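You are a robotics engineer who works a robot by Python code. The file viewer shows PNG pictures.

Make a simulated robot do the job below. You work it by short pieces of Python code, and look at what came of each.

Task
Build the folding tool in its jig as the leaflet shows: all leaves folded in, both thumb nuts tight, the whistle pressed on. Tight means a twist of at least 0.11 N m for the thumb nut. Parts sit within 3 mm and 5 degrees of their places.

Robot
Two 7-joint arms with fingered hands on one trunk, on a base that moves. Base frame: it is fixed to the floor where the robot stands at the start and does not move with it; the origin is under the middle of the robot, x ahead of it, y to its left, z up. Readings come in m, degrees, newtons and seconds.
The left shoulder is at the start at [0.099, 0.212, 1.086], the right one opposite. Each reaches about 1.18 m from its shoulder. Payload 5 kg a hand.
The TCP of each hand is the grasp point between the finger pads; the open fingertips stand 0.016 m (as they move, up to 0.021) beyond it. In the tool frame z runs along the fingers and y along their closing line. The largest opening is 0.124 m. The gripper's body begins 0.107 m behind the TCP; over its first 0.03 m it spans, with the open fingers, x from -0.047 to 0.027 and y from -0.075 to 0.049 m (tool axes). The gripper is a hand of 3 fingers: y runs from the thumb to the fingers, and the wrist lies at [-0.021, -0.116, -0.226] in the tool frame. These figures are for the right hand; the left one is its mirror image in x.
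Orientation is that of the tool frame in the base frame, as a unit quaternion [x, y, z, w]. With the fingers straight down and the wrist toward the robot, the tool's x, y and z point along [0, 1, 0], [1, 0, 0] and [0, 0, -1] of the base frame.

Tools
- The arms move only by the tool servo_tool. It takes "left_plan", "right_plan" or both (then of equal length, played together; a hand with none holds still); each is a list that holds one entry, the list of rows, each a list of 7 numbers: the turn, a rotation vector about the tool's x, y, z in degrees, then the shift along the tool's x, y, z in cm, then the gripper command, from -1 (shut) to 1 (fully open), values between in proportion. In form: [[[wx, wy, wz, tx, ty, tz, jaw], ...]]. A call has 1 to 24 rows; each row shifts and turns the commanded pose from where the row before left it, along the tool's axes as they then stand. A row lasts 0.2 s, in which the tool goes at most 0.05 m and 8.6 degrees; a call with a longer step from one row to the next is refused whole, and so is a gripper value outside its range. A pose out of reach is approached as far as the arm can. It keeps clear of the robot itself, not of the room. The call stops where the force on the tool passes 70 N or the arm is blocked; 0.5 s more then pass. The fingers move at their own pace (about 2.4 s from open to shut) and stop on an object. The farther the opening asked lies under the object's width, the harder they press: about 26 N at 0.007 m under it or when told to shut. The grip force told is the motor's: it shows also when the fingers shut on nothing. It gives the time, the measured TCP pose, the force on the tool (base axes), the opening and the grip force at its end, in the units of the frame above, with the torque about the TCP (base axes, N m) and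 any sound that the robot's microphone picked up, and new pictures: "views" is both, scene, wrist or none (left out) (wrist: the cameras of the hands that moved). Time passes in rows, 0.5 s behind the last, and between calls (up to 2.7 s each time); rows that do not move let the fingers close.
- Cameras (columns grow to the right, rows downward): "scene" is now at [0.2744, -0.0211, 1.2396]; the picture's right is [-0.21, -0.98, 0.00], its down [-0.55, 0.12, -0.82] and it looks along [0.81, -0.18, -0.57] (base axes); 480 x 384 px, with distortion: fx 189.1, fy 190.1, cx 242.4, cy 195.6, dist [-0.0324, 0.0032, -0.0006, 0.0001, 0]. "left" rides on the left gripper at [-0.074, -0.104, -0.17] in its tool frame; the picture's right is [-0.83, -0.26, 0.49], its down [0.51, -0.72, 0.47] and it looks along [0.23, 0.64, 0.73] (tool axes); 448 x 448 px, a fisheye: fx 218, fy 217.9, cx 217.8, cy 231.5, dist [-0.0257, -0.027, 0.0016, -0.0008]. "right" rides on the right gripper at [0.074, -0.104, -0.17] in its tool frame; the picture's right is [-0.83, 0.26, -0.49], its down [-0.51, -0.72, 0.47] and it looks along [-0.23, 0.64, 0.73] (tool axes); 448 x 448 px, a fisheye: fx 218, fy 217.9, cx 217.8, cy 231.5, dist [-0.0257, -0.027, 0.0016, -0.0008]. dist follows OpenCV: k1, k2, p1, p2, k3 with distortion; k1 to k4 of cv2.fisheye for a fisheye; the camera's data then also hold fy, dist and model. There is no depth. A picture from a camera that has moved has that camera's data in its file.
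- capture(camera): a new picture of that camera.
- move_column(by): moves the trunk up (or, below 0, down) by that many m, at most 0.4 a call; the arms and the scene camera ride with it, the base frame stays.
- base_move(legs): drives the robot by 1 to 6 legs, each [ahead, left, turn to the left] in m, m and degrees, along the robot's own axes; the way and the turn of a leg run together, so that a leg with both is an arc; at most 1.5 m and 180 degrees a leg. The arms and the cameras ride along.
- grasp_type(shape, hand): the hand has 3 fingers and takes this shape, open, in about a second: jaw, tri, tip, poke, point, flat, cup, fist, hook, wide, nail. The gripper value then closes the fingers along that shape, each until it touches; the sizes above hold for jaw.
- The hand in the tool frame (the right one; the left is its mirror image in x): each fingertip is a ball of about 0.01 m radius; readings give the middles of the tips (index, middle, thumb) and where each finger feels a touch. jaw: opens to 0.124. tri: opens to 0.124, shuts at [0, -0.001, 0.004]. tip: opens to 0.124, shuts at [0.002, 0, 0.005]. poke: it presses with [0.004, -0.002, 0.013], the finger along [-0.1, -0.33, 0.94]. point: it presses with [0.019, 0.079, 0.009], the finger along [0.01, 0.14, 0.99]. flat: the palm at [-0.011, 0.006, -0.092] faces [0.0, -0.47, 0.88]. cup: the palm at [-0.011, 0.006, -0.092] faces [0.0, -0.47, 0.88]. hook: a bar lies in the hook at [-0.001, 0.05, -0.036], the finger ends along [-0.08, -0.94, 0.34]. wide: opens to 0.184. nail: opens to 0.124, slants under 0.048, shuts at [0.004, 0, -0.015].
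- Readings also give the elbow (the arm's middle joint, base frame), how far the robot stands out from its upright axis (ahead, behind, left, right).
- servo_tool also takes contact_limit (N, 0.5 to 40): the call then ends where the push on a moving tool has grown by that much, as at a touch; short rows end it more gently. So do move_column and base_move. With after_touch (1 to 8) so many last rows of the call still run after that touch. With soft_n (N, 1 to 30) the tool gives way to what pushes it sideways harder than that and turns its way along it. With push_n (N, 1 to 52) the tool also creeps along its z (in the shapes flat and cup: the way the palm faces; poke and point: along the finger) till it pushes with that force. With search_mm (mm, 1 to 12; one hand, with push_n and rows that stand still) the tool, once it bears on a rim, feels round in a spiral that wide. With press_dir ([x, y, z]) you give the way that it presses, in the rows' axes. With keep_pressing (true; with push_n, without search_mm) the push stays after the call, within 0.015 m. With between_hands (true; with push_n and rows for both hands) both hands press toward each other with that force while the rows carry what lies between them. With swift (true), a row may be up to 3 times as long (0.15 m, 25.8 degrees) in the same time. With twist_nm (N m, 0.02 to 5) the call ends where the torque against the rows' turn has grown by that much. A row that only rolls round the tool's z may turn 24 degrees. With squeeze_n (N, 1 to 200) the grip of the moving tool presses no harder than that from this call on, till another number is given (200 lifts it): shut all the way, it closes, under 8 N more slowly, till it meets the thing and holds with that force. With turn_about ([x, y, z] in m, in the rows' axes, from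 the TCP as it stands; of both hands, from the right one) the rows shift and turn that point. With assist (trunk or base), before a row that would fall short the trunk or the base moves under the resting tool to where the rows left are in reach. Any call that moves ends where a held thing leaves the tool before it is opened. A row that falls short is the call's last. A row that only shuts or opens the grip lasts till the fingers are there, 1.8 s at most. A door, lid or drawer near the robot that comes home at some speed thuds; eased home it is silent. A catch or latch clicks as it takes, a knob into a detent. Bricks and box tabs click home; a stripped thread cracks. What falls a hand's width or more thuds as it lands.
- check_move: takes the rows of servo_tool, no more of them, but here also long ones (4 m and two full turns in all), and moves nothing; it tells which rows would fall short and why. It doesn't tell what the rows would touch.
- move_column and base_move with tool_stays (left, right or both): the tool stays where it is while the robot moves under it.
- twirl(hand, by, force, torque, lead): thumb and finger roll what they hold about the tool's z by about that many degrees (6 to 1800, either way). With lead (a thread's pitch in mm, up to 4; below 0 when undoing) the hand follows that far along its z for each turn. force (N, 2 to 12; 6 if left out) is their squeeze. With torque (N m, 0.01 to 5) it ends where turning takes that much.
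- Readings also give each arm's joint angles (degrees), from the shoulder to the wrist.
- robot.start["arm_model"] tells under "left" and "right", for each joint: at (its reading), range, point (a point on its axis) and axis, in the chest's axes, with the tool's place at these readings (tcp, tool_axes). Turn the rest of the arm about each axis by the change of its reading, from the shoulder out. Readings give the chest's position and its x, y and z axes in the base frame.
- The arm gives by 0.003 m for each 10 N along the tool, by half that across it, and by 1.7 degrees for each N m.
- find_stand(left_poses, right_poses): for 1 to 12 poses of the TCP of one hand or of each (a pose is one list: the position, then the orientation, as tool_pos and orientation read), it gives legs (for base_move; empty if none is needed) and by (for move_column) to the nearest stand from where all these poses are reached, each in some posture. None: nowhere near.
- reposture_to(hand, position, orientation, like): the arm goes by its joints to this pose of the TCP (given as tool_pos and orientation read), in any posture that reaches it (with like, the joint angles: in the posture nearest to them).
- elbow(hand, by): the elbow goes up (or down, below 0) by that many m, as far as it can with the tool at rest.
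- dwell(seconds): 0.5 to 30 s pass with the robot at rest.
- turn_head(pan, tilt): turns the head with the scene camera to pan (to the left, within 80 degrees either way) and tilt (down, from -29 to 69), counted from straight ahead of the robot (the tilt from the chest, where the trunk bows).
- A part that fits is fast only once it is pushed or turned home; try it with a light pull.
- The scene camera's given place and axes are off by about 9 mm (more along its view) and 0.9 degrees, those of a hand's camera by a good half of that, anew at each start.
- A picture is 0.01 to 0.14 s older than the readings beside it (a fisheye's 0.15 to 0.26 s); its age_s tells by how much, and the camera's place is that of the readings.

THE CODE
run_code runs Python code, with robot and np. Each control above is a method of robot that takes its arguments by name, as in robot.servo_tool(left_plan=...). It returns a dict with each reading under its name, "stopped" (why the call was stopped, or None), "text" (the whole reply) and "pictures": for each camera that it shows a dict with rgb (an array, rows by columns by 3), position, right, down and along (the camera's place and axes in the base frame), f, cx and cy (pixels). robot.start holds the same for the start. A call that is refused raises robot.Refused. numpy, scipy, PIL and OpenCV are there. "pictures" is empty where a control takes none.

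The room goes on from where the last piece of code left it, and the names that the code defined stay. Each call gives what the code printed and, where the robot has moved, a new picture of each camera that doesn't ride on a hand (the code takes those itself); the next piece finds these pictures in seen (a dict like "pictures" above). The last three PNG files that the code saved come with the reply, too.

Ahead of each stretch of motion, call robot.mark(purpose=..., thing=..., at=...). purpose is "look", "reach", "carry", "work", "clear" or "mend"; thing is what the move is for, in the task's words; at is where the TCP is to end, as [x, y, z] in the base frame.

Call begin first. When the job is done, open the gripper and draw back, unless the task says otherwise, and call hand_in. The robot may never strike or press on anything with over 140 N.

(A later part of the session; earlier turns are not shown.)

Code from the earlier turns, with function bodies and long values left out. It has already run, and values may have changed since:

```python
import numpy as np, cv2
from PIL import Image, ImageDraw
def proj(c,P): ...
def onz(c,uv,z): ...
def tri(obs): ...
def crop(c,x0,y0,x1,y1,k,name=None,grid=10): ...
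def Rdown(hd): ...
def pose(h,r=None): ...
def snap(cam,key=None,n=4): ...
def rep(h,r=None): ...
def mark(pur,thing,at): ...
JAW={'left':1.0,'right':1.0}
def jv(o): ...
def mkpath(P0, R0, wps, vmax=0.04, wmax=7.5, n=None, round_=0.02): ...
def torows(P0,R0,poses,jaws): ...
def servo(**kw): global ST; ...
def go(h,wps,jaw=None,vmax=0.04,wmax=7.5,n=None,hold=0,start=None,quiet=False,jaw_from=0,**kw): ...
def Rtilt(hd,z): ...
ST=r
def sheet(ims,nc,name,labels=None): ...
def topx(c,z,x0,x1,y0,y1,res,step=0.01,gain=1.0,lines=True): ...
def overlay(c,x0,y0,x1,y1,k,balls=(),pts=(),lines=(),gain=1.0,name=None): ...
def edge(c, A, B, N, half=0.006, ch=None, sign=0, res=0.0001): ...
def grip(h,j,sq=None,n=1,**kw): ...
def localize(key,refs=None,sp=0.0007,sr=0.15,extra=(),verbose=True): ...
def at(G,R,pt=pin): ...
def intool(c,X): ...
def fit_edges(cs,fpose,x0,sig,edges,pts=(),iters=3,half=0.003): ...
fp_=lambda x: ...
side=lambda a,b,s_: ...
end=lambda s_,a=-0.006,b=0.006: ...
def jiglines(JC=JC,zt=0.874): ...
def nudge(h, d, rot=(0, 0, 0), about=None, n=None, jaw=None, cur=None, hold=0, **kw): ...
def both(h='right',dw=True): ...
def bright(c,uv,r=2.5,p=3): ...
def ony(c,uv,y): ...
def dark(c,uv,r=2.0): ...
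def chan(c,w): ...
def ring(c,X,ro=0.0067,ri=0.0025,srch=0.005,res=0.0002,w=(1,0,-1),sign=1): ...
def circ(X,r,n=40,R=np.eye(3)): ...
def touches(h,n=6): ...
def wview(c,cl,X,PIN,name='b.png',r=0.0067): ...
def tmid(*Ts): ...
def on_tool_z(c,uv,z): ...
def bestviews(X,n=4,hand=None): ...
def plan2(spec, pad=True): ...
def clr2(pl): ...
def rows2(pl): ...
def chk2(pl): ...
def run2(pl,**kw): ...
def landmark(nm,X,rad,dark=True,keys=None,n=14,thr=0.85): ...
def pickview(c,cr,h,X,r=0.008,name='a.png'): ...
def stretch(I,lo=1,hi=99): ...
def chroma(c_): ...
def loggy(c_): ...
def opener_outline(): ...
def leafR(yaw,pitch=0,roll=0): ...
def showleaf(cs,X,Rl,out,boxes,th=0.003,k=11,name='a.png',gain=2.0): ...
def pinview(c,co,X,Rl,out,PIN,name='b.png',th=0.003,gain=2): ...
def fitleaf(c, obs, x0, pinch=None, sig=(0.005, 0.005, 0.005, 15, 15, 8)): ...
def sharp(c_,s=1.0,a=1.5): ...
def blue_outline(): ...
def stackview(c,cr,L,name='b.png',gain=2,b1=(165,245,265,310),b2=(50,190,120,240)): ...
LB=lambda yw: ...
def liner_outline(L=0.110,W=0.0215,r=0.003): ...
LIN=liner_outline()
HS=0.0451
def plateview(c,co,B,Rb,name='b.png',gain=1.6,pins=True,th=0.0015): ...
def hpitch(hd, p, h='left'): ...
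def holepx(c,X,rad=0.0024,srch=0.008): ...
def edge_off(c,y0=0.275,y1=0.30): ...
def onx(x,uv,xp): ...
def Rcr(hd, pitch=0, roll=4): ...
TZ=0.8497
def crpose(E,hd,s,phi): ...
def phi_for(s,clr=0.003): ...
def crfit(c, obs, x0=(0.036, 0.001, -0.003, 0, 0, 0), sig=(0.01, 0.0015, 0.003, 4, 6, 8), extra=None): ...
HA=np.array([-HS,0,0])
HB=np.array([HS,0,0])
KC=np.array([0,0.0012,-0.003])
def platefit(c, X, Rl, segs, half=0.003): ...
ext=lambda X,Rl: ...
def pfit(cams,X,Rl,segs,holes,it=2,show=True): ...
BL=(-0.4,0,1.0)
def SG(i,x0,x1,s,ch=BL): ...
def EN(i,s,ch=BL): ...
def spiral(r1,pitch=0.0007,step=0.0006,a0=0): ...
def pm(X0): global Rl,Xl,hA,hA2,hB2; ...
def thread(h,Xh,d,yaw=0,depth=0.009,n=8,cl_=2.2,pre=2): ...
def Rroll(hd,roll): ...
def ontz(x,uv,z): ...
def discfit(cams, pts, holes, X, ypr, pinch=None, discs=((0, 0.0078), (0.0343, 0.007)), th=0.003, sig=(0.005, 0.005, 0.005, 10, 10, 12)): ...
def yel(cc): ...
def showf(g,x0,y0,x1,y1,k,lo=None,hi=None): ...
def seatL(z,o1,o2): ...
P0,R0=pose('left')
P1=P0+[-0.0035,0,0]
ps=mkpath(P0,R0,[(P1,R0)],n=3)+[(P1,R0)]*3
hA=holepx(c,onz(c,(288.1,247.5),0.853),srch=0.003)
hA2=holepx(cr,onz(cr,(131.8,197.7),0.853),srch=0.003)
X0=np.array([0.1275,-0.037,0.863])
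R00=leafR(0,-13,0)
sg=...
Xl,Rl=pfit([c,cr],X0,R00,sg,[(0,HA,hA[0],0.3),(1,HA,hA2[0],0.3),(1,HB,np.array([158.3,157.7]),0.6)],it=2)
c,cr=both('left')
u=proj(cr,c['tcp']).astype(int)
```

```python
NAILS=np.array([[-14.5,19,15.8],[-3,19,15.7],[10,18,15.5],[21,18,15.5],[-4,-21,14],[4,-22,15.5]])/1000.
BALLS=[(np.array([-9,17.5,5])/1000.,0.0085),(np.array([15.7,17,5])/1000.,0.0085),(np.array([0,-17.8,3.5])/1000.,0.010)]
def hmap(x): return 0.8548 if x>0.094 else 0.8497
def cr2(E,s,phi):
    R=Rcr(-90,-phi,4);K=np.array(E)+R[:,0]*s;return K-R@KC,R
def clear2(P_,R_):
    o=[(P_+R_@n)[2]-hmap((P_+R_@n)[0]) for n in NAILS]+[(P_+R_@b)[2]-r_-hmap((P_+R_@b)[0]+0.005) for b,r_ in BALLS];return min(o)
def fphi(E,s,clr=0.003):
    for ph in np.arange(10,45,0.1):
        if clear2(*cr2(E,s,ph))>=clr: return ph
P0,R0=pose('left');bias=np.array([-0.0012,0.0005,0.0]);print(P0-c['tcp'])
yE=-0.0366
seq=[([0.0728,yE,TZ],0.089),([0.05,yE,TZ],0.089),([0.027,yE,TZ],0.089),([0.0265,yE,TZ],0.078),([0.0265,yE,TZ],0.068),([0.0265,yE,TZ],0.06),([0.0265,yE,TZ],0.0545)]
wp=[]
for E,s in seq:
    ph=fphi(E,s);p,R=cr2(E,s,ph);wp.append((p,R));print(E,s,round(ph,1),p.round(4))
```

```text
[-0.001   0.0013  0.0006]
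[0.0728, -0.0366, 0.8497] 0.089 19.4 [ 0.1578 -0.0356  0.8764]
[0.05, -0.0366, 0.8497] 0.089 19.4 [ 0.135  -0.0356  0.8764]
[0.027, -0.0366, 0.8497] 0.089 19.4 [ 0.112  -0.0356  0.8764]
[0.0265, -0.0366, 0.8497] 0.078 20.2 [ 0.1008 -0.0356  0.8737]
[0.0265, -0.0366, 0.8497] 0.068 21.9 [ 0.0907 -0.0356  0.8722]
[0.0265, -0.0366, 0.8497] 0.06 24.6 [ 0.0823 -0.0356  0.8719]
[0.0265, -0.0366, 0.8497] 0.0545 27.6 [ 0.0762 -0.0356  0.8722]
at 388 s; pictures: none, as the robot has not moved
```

```python
bias=np.array([-0.001,0.001,0.0005])
w=[cr2([0.072,yE,TZ],0.089,19.6),cr2([0.031,yE,TZ],0.089,19.6)]
mark('carry','second steel liner',w[-1][0])
r=go('left',[(p+bias,R) for p,R in w],vmax=0.012,wmax=4)
c,cr=both('left')
u=proj(cr,c['tcp']).astype(int)
sheet([overlay(c,190,205,320,305,7,gain=1.2),overlay(cr,u[0]-60,u[1]-30,u[0]+30,u[1]+55,10,gain=1.2)],2,'a.png');print(ST['left_gripper_force'],ST['left_fingertips'])
```

```text
left t 390.4 P [ 0.1148 -0.0342  0.8758] hd -91.3 z [ 0.33  -0.073 -0.941] F [-0.1 -0.7 -0.2] M [-0.004  0.009 -0.01 ] open 0.0144 g 1.4 q [81.8, 30.2, -56.1, 97.8, 72.1, -62.2, -44.6] stop None
   err mm [-0.1  0.4 -1.4] deg [-0.23  0.28  0.02] rows 11
touch None tips [[-0.0079, 0.0167, 0.0046], [-0.0004, -0.0164, 0.0033]] open 0.0144 meanF [ 0.3 -0.2 -0.1]
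L144 leaf pts 7 rms 0.09 {'jsL': [-0.1, 0.0]} d [ 2.06  0.1  -0.16] [ 0.02  0.03 -0.12] tcp [ 0.1172 -0.0346  0.8758]
R144 leaf pts 15 rms 0.12 {'jsR': [-0.1, 0.0]} d [-0.22 -0.11 -0.18] [-0.06  0.05 -0.05] tcp [-0.0006 -0.2305  0.91  ]
1.8 [[-0.0079, 0.0167, 0.0046], [0.0161, 0.0164, 0.0049], [-0.0004, -0.0164, 0.0033]]
at 391 s; pictures: scene, a.png
```

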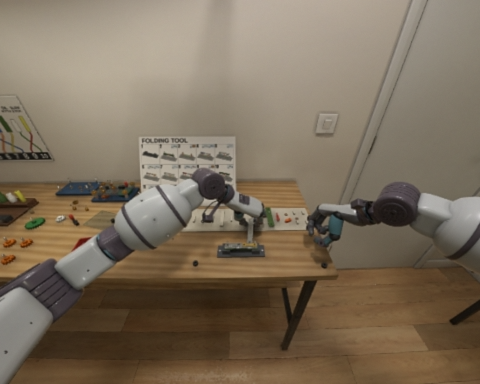

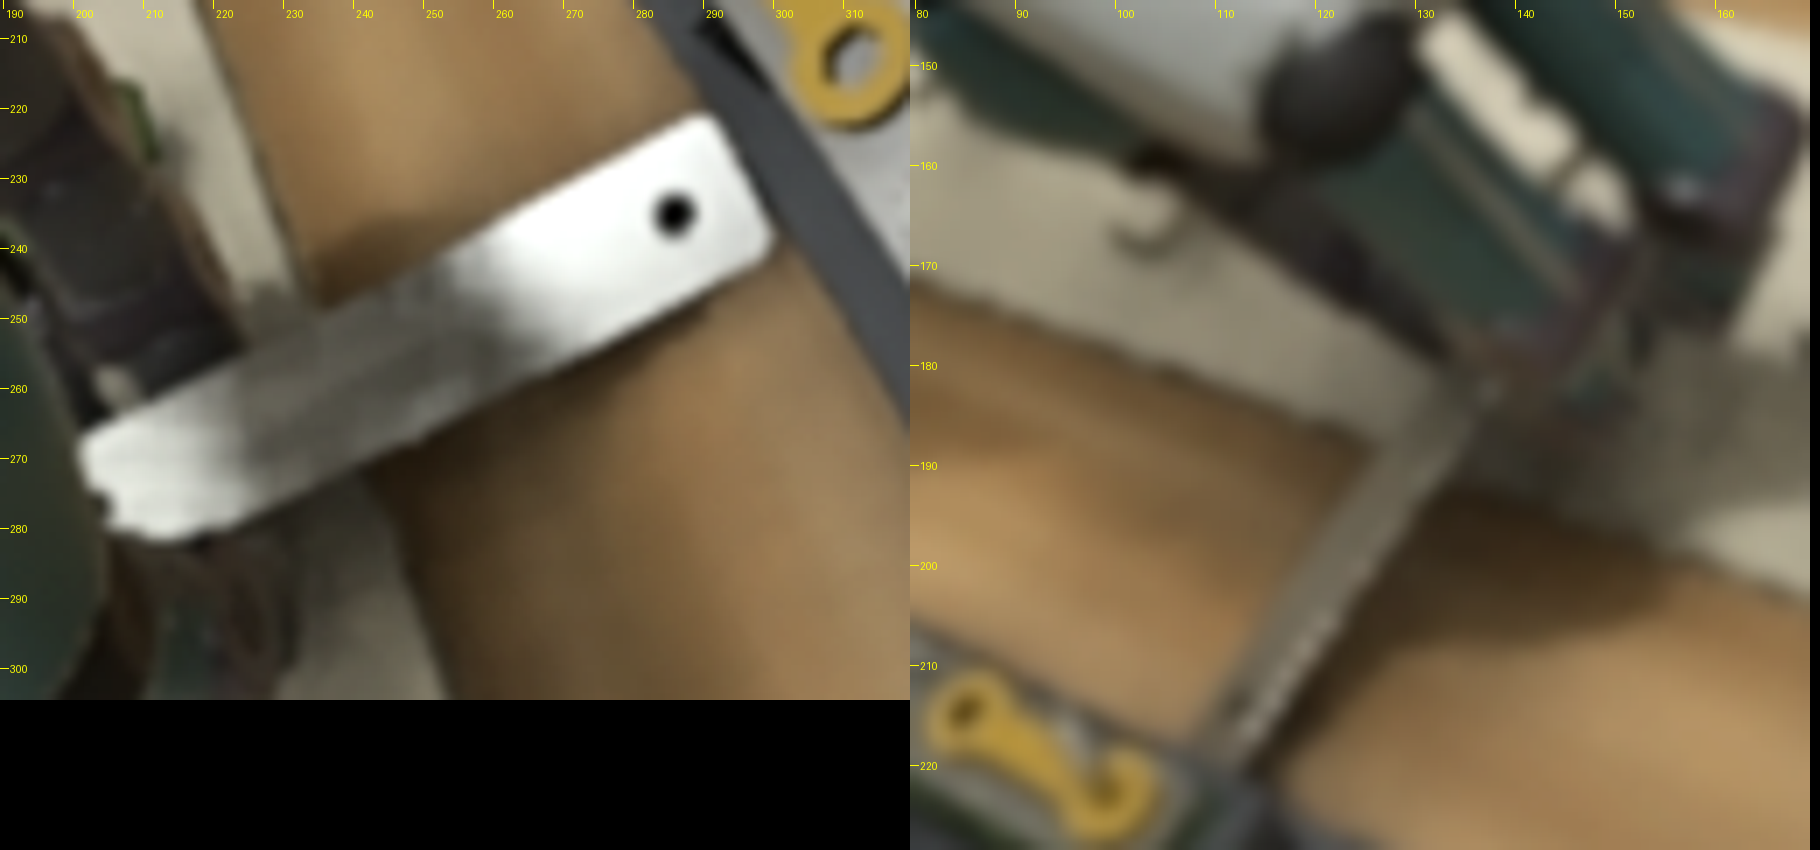

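```python
hA=holepx(c,onz(c,(285.8,235.2),0.855),srch=0.003);print(hA)
X0=onz(c,hA[0],0.856)+np.array([0.0426,0,0.0148]);R00=leafR(0,-19,-18)
sg=[SG(0,-0.050,-0.036,-1,None),SG(0,-0.03,-0.01,-1,None),SG(0,0.03,0.04,-1,None),SG(0,-0.050,-0.036,1,None),SG(0,-0.025,-0.005,1,None),SG(0,0.012,0.022,1,None),EN(0,-1,None),
    SG(1,-0.045,-0.02,-1),SG(1,-0.02,0.005,-1),SG(1,-0.045,-0.02,1),SG(1,-0.02,0.005,1)]
sg[7:]=[SG(1,-0.045,-0.02,1),SG(1,-0.02,0.005,1),SG(1,-0.045,-0.02,-1,None),SG(1,-0.02,0.005,-1,None)]
Xl,Rl=pfit([c,cr],X0,R00,sg,[(0,HA,hA[0],0.3)],it=3)
print('corners',Xl+Rl@[-0.055,0.009,0],Xl+Rl@[-0.055,-0.009,0],'in tool',[(intool(c,Xl+Rl@[s,yy,0])*1000).round(1) for s,yy in((0.026,-w_) if False else (0.026,-0.0105),(0.035,0.0105),(0.05,-0.0105))])
showleaf([c,cr],Xl,Rl,LIN,[(190,210,310,295),(90,165,160,230)],th=0.0002,k=8,gain=1.2)
```

```text
(array([285.9203, 235.24  ]), np.float32(0.95771176))
Traceback (most recent call last):
  File "code232", line 7, in <module>
    Xl,Rl=pfit([c,cr],X0,R00,sg,[(0,HA,hA[0],0.3)],it=3)
          ~~~~^^^^^^^^^^^^^^^^^^^^^^^^^^^^^^^^^^^^^^^^^^
  File "code178", line 7, in pfit
    cc=cams[i];a,b,nrm=[np.array(v,float) for v in(a,b,nrm)];d,sc=edge(cc,X+Rl@a,X+Rl@b,Rl@nrm,half=(0.003 if k==0 else 0.002)*(1+i*0.7),ch=ch);m=(a+b)/2
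                        ~~~~~~~~^^^^^^^^^
ValueError: setting an array element with a sequence. The requested array has an inhomogeneous shape after 1 dimensions. The detected shape was (3,) + inhomogeneous part.
at 391 s; pictures: none, as the robot has not moved
```

```python
def SG(i,x0,x1,s,ch=BL): return (i,(x0,s*0.0105,0),(x1,s*0.0105,0),(0,s,0),ch)
sg=[SG(0,-0.050,-0.036,-1,None),SG(0,-0.03,-0.01,-1,None),SG(0,0.03,0.04,-1,None),SG(0,-0.050,-0.036,1,None),SG(0,-0.025,-0.005,1,None),SG(0,0.012,0.022,1,None),EN(0,-1,None),SG(1,-0.045,-0.02,1),SG(1,-0.02,0.005,1),SG(1,-0.045,-0.02,-1,None),SG(1,-0.02,0.005,-1,None)]
Xl,Rl=pfit([c,cr],X0,R00,sg,[(0,HA,hA[0],0.3)],it=3)
print('corners',Xl+Rl@[-0.055,0.009,0],Xl+Rl@[-0.055,-0.009,0],'in tool',[(intool(c,Xl+Rl@[s,yy,0])*1000).round(1) for s,yy in((0.026,-0.0105),(0.035,0.0105),(0.05,-0.0105))])
showleaf([c,cr],Xl,Rl,LIN,[(190,210,310,295),(90,165,160,230)],th=0.0002,k=8,gain=1.2)
```

```text
X [ 82.6 -34.3 869.2] ypr [ -5.8 -15.1 -16.8] grow [-0.05 -0.07] sd [0.22 0.29 0.4 ] [2.  1.  0.4] res [-0.3 -0.2  0.3  0.6  0.3 -0.5 -0.5 -0.4  0.7  0.2 -0.4  0.5 -0.5]
hole-pin [ 34.39  14.43 -45.06]
hole-pin [120.84 -84.89 -21.59]
corners [ 0.0313 -0.0204  0.8524] [ 0.0282 -0.0374  0.8574] in tool [array([-9.7, 12.7, -5.7]), array([ 0.7, -6.8,  0.2]), array([14.1, 14.8, -3.9])]
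at 391 s; pictures: a.png
```

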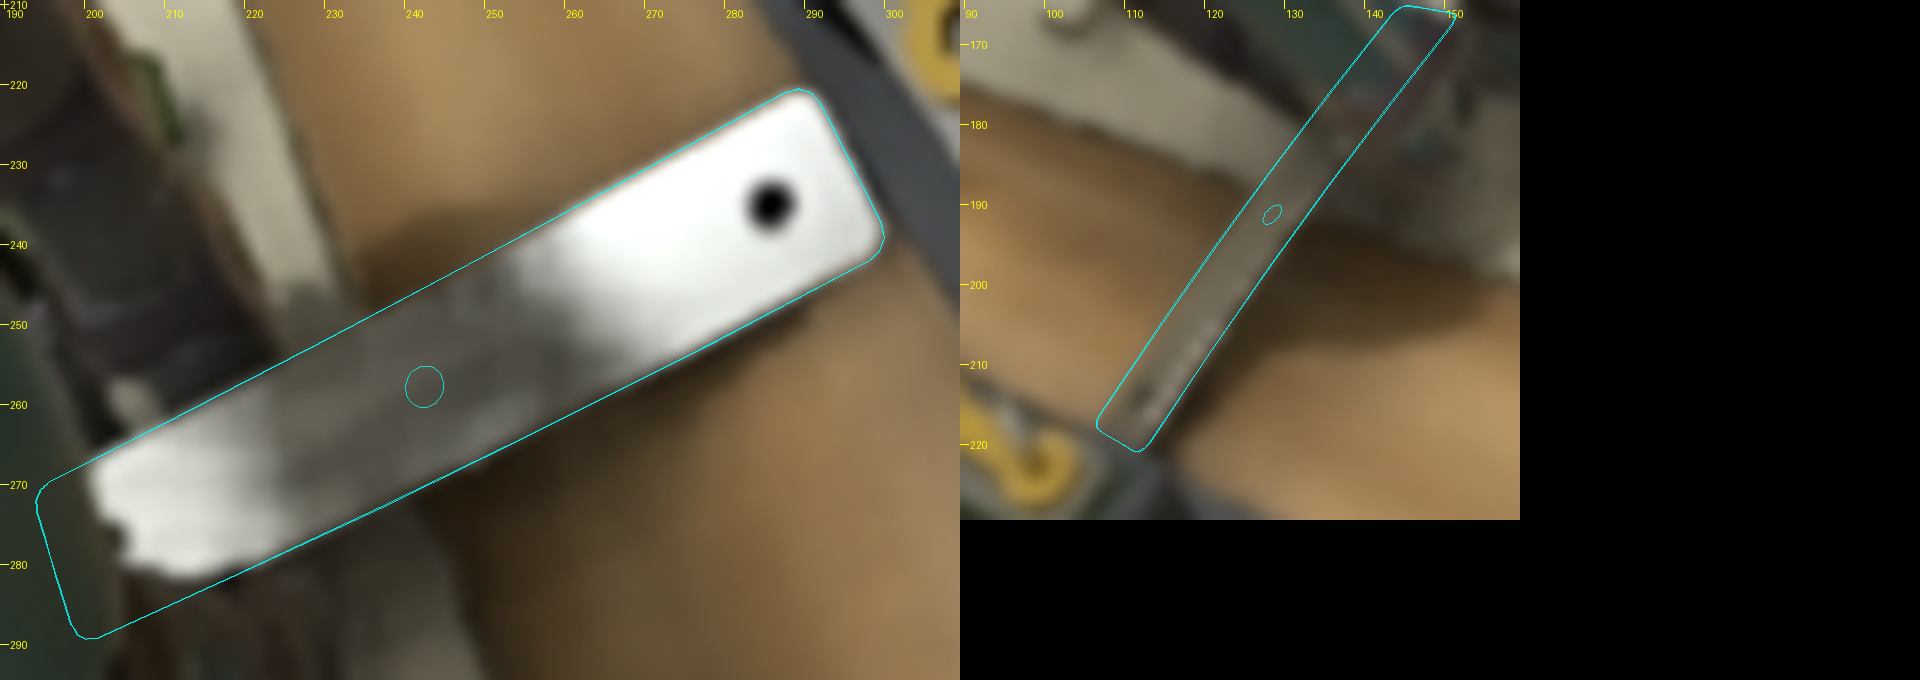

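```python
P0,R0=pose('left');bias=P0-c['tcp'];print(bias)
def cr3(x,y,hd,phi,roll,clr):
    R=Rcr(hd,-phi,roll);P_=np.array([x,y,0.9]);P_[2]-=clear2(P_,R)-clr;return P_,R
wa=cr3(0.150,-0.0336,-85.5,18,4,0.0045);wb=cr3(0.1725,-0.0336,-85.5,17,4,0.005);wc=cr3(0.1728,-0.0357,-87,14,3,0.0)
for p,R in(wa,wb,wc): print(p.round(4))
mark('mend','second steel liner',wc[0])
r=go('left',[(p+np.array([-0.0015,0.0005,0]),R) for p,R in(wa,wb)],vmax=0.012,wmax=4)
c,cr=both('left')
u=proj(cr,c['tcp']).astype(int)
sheet([overlay(c,190,205,320,305,7,gain=1.2),overlay(cr,u[0]-60,u[1]-30,u[0]+30,u[1]+55,10,gain=1.2)],2,'a.png');print(ST['left_gripper_force'],ST['left_fingertips'])
```

```text
[-0.0022  0.0002 -0.0001]
[ 0.15   -0.0336  0.8775]
[ 0.1725 -0.0336  0.8778]
[ 0.1728 -0.0357  0.8727]
left t 392.3 P [ 0.1404 -0.0309  0.8767] hd -87.8 z [ 0.315 -0.047 -0.948] F [ 0.7 -0.7 -0.4] M [-0.002  0.032 -0.01 ] open 0.0116 g 0.0 q [83.1, 28.5, -55.9, 93.9, 71.0, -62.8, -43.0] stop stopped in row 5 (left hand): the held thing left the tool; the commanded pose is now the measured one
   err mm [-30.6   2.2  -1.1] deg [ 0.31 -1.18 -1.1 ] rows 7
touch None tips [[-0.0079, 0.0167, 0.0046], [-0.0002, -0.0179, 0.0039]] open 0.0115 meanF [ 0.3 -0.1  0.1]
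L145 leaf pts 9 rms 0.1 {'jsL': [-0.1, 0.0]} d [ 2.4  -0.72 -0.01] [ 0.04  0.   -0.2 ] tcp [ 0.1425 -0.0325  0.8765]
R145 leaf pts 15 rms 0.17 {'jsR': [-0.0, -0.0]} d [ 0.16  0.07 -0.1 ] [-0.05  0.06 -0.03] tcp [-0.0006 -0.2308  0.91  ]
0.0 [[-0.0079, 0.0167, 0.0046], [0.0161, 0.0164, 0.0049], [-0.0002, -0.0179, 0.0039]]
at 393 s; pictures: scene, a.png
```

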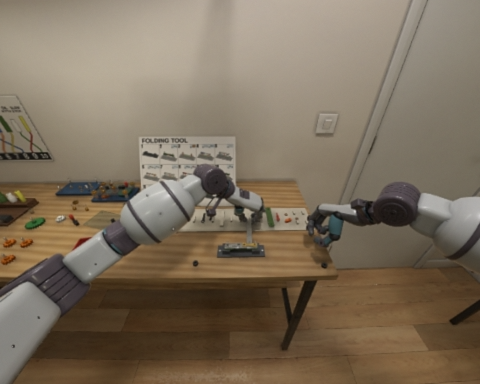

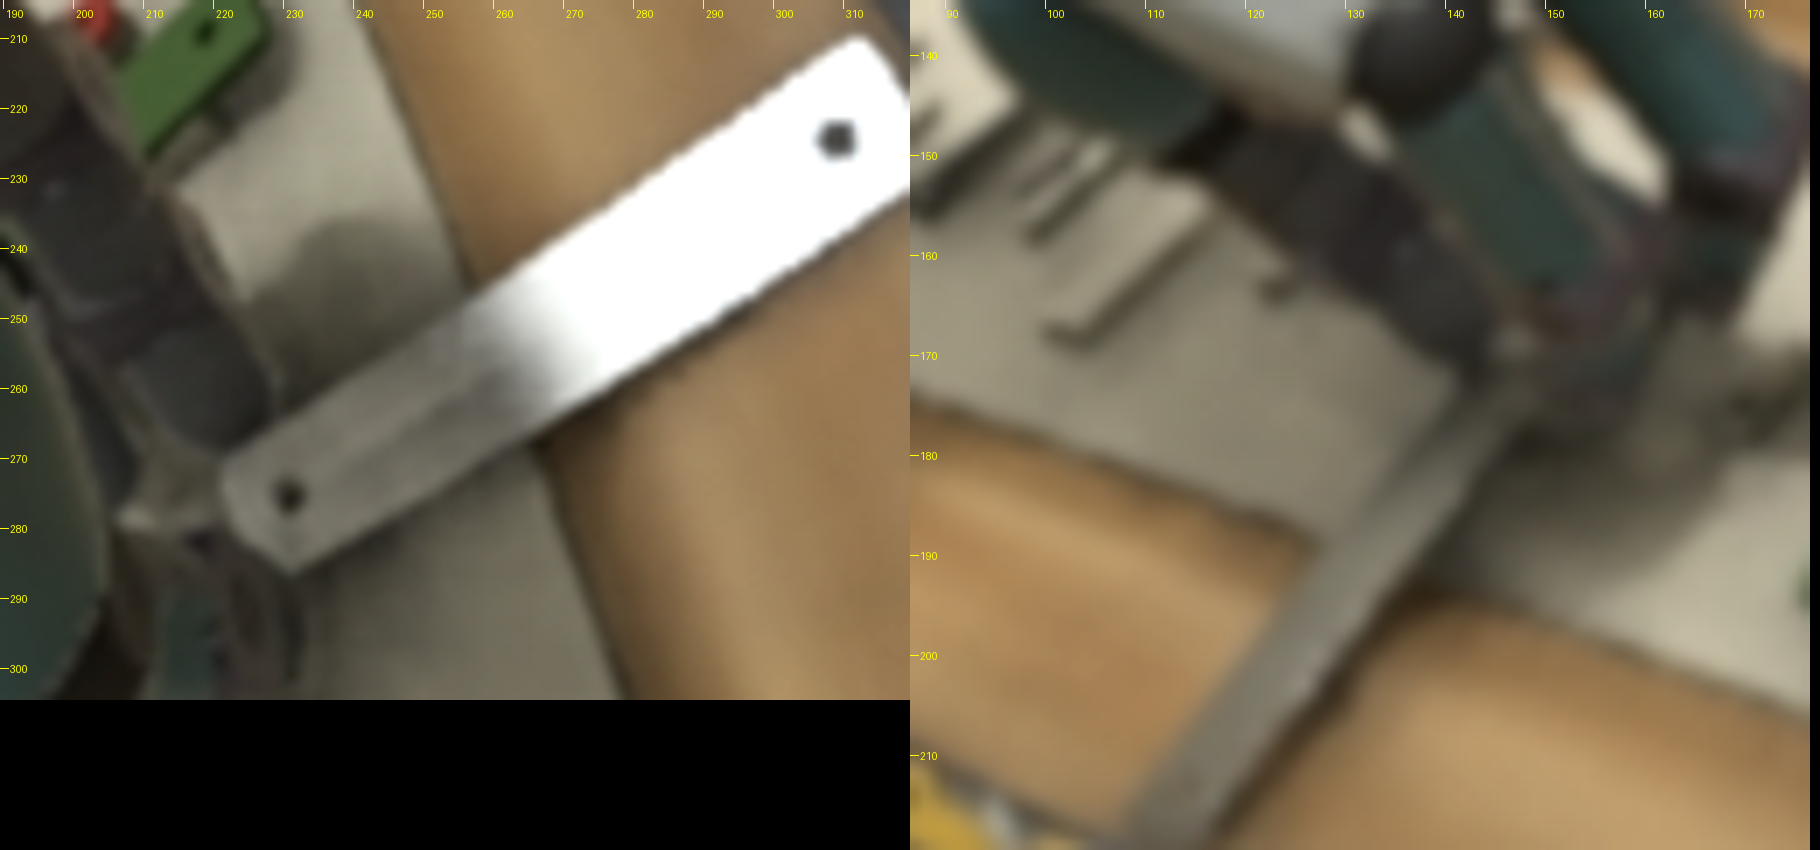

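```python
import inspect
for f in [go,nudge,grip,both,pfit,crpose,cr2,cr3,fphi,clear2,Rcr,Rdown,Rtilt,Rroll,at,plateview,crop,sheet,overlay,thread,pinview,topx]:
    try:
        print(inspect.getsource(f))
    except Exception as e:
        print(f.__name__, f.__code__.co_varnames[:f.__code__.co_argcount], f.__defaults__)
```

```text
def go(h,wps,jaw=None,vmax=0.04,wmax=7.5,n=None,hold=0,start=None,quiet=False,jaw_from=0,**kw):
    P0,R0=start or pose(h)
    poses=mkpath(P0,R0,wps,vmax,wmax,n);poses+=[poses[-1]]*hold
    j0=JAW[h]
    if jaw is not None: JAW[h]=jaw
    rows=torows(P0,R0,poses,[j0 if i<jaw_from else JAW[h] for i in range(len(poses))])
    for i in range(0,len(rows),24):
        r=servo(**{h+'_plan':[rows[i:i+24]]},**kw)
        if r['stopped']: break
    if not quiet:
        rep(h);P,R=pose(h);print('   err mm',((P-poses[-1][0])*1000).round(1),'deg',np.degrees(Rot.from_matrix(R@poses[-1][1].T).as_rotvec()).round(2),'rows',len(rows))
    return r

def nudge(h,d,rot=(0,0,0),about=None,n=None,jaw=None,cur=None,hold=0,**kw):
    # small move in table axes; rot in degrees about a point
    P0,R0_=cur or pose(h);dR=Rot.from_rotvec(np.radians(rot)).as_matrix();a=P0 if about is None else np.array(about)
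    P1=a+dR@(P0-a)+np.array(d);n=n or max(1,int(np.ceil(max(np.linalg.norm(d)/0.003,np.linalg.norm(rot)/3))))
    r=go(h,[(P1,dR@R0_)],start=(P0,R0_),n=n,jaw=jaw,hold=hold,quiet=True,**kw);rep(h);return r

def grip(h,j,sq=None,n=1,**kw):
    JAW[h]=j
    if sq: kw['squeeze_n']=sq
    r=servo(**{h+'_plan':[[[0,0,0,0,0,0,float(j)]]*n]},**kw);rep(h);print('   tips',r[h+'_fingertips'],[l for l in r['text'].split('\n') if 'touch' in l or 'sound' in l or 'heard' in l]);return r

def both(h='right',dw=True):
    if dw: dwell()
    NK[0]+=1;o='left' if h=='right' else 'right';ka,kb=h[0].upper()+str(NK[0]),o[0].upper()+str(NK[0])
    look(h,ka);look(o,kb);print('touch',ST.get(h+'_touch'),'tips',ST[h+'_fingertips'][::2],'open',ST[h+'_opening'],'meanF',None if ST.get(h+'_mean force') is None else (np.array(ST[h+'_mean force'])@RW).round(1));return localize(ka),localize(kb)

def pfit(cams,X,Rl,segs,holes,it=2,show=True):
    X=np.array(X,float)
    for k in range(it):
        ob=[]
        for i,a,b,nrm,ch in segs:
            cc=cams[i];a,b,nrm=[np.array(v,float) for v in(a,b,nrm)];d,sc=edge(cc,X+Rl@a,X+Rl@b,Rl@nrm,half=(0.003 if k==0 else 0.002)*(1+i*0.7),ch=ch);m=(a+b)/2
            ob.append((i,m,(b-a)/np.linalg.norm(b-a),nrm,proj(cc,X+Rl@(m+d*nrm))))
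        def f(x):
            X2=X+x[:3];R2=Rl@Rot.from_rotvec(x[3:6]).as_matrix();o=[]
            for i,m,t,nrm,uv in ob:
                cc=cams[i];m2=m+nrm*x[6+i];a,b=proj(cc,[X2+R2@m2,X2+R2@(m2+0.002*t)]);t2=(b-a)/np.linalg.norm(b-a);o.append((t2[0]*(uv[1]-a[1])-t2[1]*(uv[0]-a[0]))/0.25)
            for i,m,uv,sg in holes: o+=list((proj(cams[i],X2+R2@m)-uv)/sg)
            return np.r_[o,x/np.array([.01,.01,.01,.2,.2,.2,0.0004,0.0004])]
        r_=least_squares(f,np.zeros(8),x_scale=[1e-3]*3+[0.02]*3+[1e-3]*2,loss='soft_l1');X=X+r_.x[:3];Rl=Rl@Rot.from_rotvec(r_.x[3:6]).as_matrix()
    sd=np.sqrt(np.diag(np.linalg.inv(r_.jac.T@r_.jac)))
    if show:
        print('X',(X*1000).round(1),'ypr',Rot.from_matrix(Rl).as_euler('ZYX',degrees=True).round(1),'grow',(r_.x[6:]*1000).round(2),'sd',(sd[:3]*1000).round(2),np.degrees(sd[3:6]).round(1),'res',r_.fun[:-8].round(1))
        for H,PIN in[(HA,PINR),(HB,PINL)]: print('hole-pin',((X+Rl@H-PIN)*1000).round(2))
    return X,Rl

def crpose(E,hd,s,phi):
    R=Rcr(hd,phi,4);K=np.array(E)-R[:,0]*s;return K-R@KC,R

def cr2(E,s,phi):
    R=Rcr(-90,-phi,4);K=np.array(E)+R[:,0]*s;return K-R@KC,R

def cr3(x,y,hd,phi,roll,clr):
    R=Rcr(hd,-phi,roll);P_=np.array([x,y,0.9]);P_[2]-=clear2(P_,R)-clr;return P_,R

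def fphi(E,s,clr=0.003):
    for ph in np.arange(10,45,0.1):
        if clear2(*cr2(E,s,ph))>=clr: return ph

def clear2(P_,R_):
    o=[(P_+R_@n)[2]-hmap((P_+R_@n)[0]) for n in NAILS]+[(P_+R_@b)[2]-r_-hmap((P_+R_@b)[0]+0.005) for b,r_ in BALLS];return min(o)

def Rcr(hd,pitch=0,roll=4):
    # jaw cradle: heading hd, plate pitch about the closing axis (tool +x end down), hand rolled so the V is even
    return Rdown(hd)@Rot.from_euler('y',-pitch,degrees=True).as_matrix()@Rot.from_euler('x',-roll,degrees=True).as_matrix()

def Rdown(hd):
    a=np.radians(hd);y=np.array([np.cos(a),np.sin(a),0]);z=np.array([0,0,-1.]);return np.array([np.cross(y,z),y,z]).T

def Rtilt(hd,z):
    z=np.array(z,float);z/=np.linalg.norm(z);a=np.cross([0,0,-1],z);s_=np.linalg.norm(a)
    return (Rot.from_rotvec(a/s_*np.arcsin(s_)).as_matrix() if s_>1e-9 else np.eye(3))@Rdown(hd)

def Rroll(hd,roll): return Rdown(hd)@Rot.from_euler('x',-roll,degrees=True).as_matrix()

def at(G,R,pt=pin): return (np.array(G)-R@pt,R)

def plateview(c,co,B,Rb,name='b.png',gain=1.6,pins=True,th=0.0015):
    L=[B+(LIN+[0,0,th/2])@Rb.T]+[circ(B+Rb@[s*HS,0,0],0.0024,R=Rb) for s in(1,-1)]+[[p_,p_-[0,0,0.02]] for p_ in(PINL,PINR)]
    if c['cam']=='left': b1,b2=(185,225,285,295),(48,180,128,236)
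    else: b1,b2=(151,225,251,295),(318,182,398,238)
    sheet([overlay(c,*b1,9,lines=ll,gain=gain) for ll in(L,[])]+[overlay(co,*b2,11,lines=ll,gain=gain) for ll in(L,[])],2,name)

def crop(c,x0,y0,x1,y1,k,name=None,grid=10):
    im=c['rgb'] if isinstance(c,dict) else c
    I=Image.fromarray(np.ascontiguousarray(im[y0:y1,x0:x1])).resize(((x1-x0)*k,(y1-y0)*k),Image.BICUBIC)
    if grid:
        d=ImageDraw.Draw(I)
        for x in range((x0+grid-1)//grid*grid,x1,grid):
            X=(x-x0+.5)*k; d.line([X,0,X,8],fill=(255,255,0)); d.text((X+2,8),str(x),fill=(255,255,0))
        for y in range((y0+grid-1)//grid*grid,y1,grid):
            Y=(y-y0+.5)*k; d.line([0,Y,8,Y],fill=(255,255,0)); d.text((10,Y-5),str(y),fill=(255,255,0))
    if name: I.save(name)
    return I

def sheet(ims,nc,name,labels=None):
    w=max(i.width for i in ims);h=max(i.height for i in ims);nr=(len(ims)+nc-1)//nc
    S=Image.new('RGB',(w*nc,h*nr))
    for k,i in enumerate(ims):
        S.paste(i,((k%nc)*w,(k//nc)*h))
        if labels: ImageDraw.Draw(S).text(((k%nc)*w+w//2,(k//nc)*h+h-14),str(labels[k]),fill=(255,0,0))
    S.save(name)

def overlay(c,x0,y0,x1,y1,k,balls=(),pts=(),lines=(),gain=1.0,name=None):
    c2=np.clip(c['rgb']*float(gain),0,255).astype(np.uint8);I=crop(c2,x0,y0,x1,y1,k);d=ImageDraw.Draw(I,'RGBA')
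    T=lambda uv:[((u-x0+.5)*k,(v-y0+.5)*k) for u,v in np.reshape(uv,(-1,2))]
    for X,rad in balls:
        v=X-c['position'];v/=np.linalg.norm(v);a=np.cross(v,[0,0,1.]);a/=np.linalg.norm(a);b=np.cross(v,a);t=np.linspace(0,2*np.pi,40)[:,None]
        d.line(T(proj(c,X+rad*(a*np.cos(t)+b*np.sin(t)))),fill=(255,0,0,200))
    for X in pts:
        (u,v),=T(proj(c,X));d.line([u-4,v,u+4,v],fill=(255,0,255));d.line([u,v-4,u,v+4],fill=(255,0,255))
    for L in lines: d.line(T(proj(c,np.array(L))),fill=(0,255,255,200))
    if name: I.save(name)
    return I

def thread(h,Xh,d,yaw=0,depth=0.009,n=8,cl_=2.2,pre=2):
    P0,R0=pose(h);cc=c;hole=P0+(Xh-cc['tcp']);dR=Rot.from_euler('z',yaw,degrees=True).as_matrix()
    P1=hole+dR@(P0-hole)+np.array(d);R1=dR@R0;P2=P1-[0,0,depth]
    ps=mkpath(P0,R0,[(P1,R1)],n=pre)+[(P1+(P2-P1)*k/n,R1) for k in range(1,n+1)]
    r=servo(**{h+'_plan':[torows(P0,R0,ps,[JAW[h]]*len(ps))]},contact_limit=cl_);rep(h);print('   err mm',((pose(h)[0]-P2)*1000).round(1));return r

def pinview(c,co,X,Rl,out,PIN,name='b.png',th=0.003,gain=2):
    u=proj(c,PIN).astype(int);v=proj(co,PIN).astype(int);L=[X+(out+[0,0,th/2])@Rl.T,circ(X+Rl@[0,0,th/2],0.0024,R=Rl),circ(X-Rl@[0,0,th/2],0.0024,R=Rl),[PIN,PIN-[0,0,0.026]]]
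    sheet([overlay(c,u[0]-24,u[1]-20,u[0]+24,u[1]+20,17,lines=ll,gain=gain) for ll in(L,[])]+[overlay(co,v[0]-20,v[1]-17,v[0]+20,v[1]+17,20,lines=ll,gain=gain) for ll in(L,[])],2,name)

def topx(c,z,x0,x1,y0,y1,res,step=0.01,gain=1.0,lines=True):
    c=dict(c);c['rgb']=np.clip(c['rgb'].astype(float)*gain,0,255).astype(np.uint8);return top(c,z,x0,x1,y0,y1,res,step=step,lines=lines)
at 393 s; pictures: none, as the robot has not moved
```

```python
c,cr=both('left',dw=False)
Image.fromarray(c['rgb']).resize((896,896),Image.BICUBIC).save('a.png')
Image.fromarray(cr['rgb']).resize((896,896),Image.BICUBIC).save('b.png')
sc=snap('scene')
print(pose('left'),pose('right'))
print(NAILS,BALLS,KC,TZ,HS,HA,HB)
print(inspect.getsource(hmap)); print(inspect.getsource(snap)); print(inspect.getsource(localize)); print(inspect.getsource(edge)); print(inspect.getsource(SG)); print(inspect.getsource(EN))
```

```text
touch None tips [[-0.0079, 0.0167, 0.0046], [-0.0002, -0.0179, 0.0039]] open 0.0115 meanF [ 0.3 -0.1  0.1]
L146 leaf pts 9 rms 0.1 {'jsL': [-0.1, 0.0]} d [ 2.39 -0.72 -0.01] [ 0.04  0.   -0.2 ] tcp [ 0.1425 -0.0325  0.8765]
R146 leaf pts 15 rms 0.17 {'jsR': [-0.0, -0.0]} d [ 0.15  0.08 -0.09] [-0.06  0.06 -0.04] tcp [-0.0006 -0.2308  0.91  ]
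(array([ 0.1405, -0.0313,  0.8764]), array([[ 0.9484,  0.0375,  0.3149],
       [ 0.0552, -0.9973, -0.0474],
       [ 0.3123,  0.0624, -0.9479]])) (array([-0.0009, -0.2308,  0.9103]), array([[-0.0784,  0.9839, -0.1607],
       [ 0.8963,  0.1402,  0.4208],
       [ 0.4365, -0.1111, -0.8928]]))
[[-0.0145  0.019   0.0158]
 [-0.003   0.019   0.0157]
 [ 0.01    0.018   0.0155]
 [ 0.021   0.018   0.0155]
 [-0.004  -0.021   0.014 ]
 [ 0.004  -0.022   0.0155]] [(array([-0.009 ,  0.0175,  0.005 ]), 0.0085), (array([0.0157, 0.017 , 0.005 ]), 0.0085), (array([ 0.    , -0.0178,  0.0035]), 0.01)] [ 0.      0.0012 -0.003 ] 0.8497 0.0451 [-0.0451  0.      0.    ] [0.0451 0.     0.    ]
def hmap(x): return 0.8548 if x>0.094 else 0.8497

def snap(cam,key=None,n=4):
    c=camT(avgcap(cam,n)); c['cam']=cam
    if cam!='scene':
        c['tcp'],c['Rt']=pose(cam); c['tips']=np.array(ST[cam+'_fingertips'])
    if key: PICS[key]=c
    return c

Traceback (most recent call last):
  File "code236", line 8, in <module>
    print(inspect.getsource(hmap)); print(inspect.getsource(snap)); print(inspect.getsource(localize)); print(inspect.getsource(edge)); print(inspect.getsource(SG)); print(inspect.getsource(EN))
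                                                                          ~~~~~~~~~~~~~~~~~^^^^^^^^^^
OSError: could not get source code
at 393 s; pictures: a.png, b.png
```

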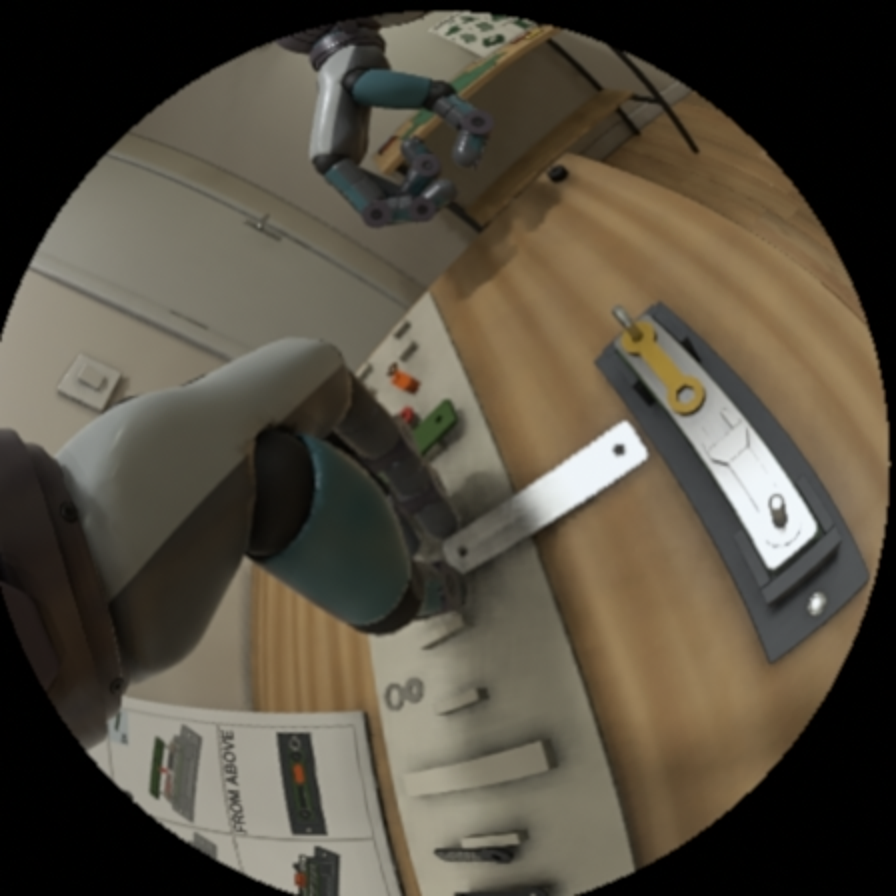

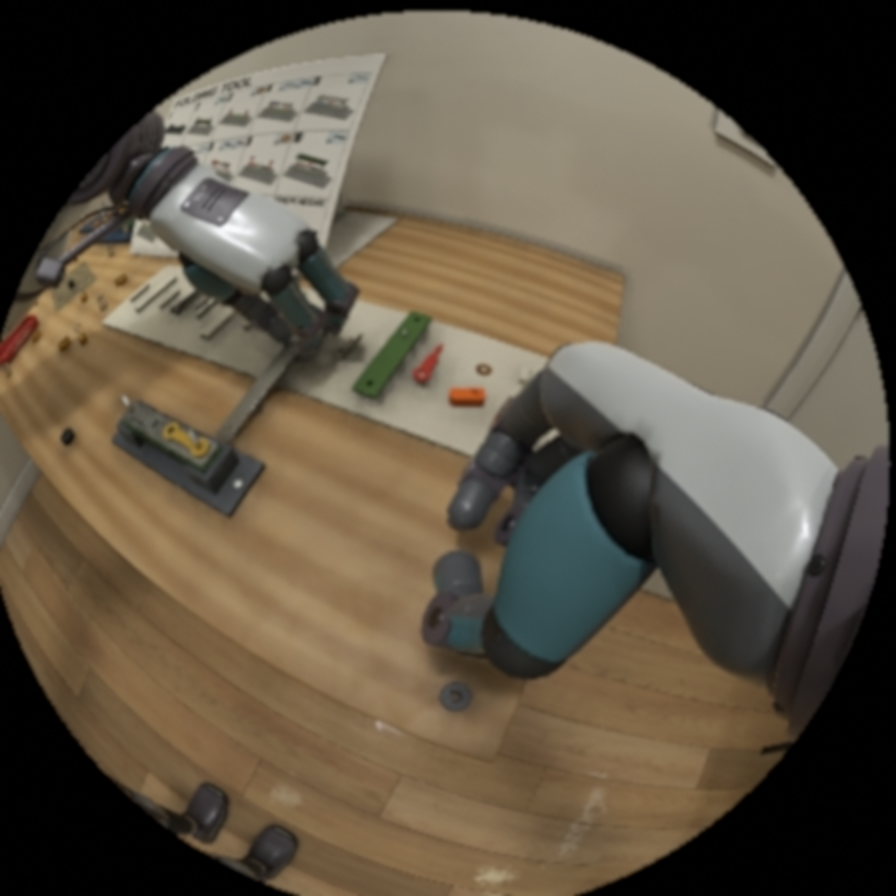

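```python
sheet([crop(np.clip(c['rgb']*1.3,0,255).astype(np.uint8),195,195,335,315,7),crop(np.clip(cr['rgb']*1.6,0,255).astype(np.uint8),95,150,195,236,10)],2,'a.png')
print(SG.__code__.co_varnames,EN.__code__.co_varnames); print(SG(0,-0.02,0.02,1,'lum') if True else '', EN(0,1,'lum'))
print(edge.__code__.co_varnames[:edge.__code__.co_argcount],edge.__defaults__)
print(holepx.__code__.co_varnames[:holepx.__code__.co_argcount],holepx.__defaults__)
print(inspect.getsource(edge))
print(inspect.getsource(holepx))
```

```text
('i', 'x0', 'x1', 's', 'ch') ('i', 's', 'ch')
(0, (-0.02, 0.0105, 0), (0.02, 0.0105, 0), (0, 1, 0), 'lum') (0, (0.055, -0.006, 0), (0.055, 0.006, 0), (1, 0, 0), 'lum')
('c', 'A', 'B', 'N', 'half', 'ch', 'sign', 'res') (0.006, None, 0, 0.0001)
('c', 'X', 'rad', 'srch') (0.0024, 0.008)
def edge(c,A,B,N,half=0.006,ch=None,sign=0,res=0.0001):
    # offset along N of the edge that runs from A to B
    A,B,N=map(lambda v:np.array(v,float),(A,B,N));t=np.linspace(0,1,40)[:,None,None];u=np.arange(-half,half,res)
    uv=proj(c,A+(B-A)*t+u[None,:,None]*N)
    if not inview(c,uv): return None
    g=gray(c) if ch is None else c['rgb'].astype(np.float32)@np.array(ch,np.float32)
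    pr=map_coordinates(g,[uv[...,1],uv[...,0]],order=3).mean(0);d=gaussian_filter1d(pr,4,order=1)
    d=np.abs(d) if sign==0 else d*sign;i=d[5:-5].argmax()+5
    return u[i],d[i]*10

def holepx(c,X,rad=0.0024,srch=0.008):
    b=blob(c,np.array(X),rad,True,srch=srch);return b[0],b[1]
at 393 s; pictures: a.png
```

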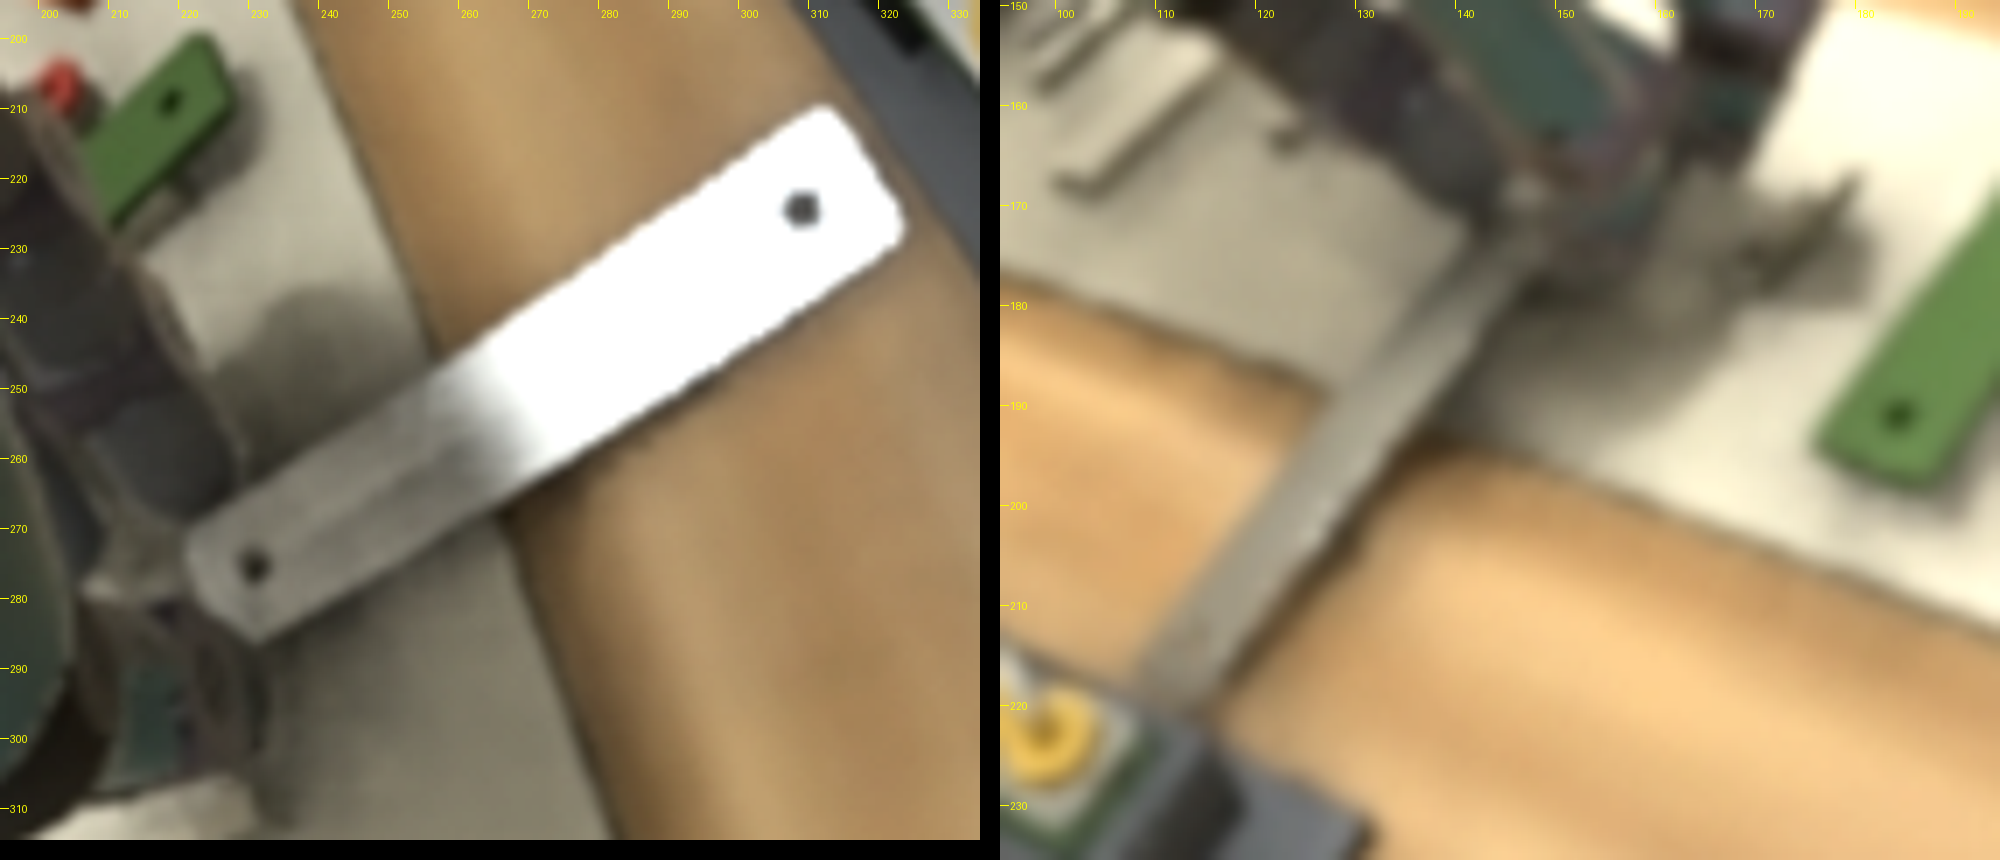

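```python
h1=np.array([309,224.5]);h2=np.array([230.8,275.5])
for z1 in [0.8515,0.8525]:
  for z2 in [0.858,0.862,0.866,0.87]:
    A=onz(c,h1,z1);B=onz(c,h2,z2);print(z1,z2,A.round(4),B.round(4),np.linalg.norm(A-B).round(4))
```

```text
0.8515 0.858 [ 0.043  -0.0311  0.8515] [ 0.1365 -0.035   0.858 ] 0.0939
0.8515 0.862 [ 0.043  -0.0311  0.8515] [ 0.1334 -0.0321  0.862 ] 0.091
0.8515 0.866 [ 0.043  -0.0311  0.8515] [ 0.1302 -0.0292  0.866 ] 0.0884
0.8515 0.87 [ 0.043  -0.0311  0.8515] [ 0.127  -0.0263  0.87  ] 0.0862
0.8525 0.858 [ 0.0428 -0.0304  0.8525] [ 0.1365 -0.035   0.858 ] 0.094
0.8525 0.862 [ 0.0428 -0.0304  0.8525] [ 0.1334 -0.0321  0.862 ] 0.0911
0.8525 0.866 [ 0.0428 -0.0304  0.8525] [ 0.1302 -0.0292  0.866 ] 0.0884
0.8525 0.87 [ 0.0428 -0.0304  0.8525] [ 0.127  -0.0263  0.87  ] 0.0861
at 393 s; pictures: none, as the robot has not moved
```

```python
A=onz(c,h1,0.8518);B=onz(c,h2,0.8632)
X0=(A+B)/2;ex=(B-A)/np.linalg.norm(B-A);ey=np.cross([0,0,1],ex);ey/=np.linalg.norm(ey);R0_=np.array([ex,ey,np.cross(ex,ey)]).T
g_=(1/3,1/3,1/3);bl=(-1,0,1.2)
segs=[SG(0,-0.045,-0.025,1,bl),SG(0,-0.02,0.0,1,bl),SG(0,-0.045,-0.025,-1,bl),SG(0,-0.02,0.0,-1,bl),SG(0,0.03,0.048,1,g_),EN(0,-1,bl),
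      SG(1,-0.04,-0.02,1,bl),SG(1,-0.015,0.005,1,bl),SG(1,-0.04,-0.02,-1,g_),SG(1,-0.015,0.01,-1,g_),SG(1,0.015,0.035,-1,g_)]
Xl,Rl=pfit([c,cr],X0,R0_,segs,[(0,HA,h1,0.3),(0,HB,h2,0.3)])
print('ends',Xl+Rl@[-0.055,0,0],Xl+Rl@[0.055,0,0])
L=[Xl+(LIN)@Rl.T]+[circ(Xl+Rl@[s*HS,0,0],0.0024,R=Rl) for s in(1,-1)]+[[[0.1297,-0.0369+d,0.8628],[0.199,-0.0369+d,0.8628]] for d in(-0.004,0.004)]
P0,R0=pose('left');bal=[(c['tcp']+c['Rt']@b,r_) for b,r_ in BALLS]
sheet([overlay(c,195,195,335,315,7,lines=L,gain=1.2,balls=bal),overlay(cr,95,150,195,236,10,lines=L,gain=1.6,balls=bal)],2,'a.png')
for b,r_ in bal: print(b.round(4),r_)
for n_ in NAILS: print((c['tcp']+c['Rt']@n_).round(4))
```

```text
X [ 87.1 -30.  859. ] ypr [-1.2 -6.1 -9.8] grow [ 0.15 -0.11] sd [0.22 0.15 0.2 ] [2.1 0.5 0.2] res [-0.2  0.1 -0.1 -0.1  0.4 -0.7 -0.3  0.6 -0.1  0.3 -0.4  1.  -0.  -0.1 -0.4]
hole-pin [ 37.39  15.21 -48.35]
hole-pin [126.85 -77.15 -38.7 ]
ends [ 0.0324 -0.0289  0.8531] [ 0.1418 -0.0312  0.8649]
[ 0.1361 -0.0506  0.8701] 0.0085
[ 0.1595 -0.0489  0.8778] 0.0085
[ 0.143  -0.0149  0.8721] 0.01
[ 0.1344 -0.0529  0.8582]
[ 0.1452 -0.0523  0.8619]
[ 0.1575 -0.0507  0.8661]
[ 0.1679 -0.0501  0.8696]
[ 0.1424 -0.0124  0.8607]
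[ 0.1505 -0.0111  0.8618]
at 393 s; pictures: a.png
```

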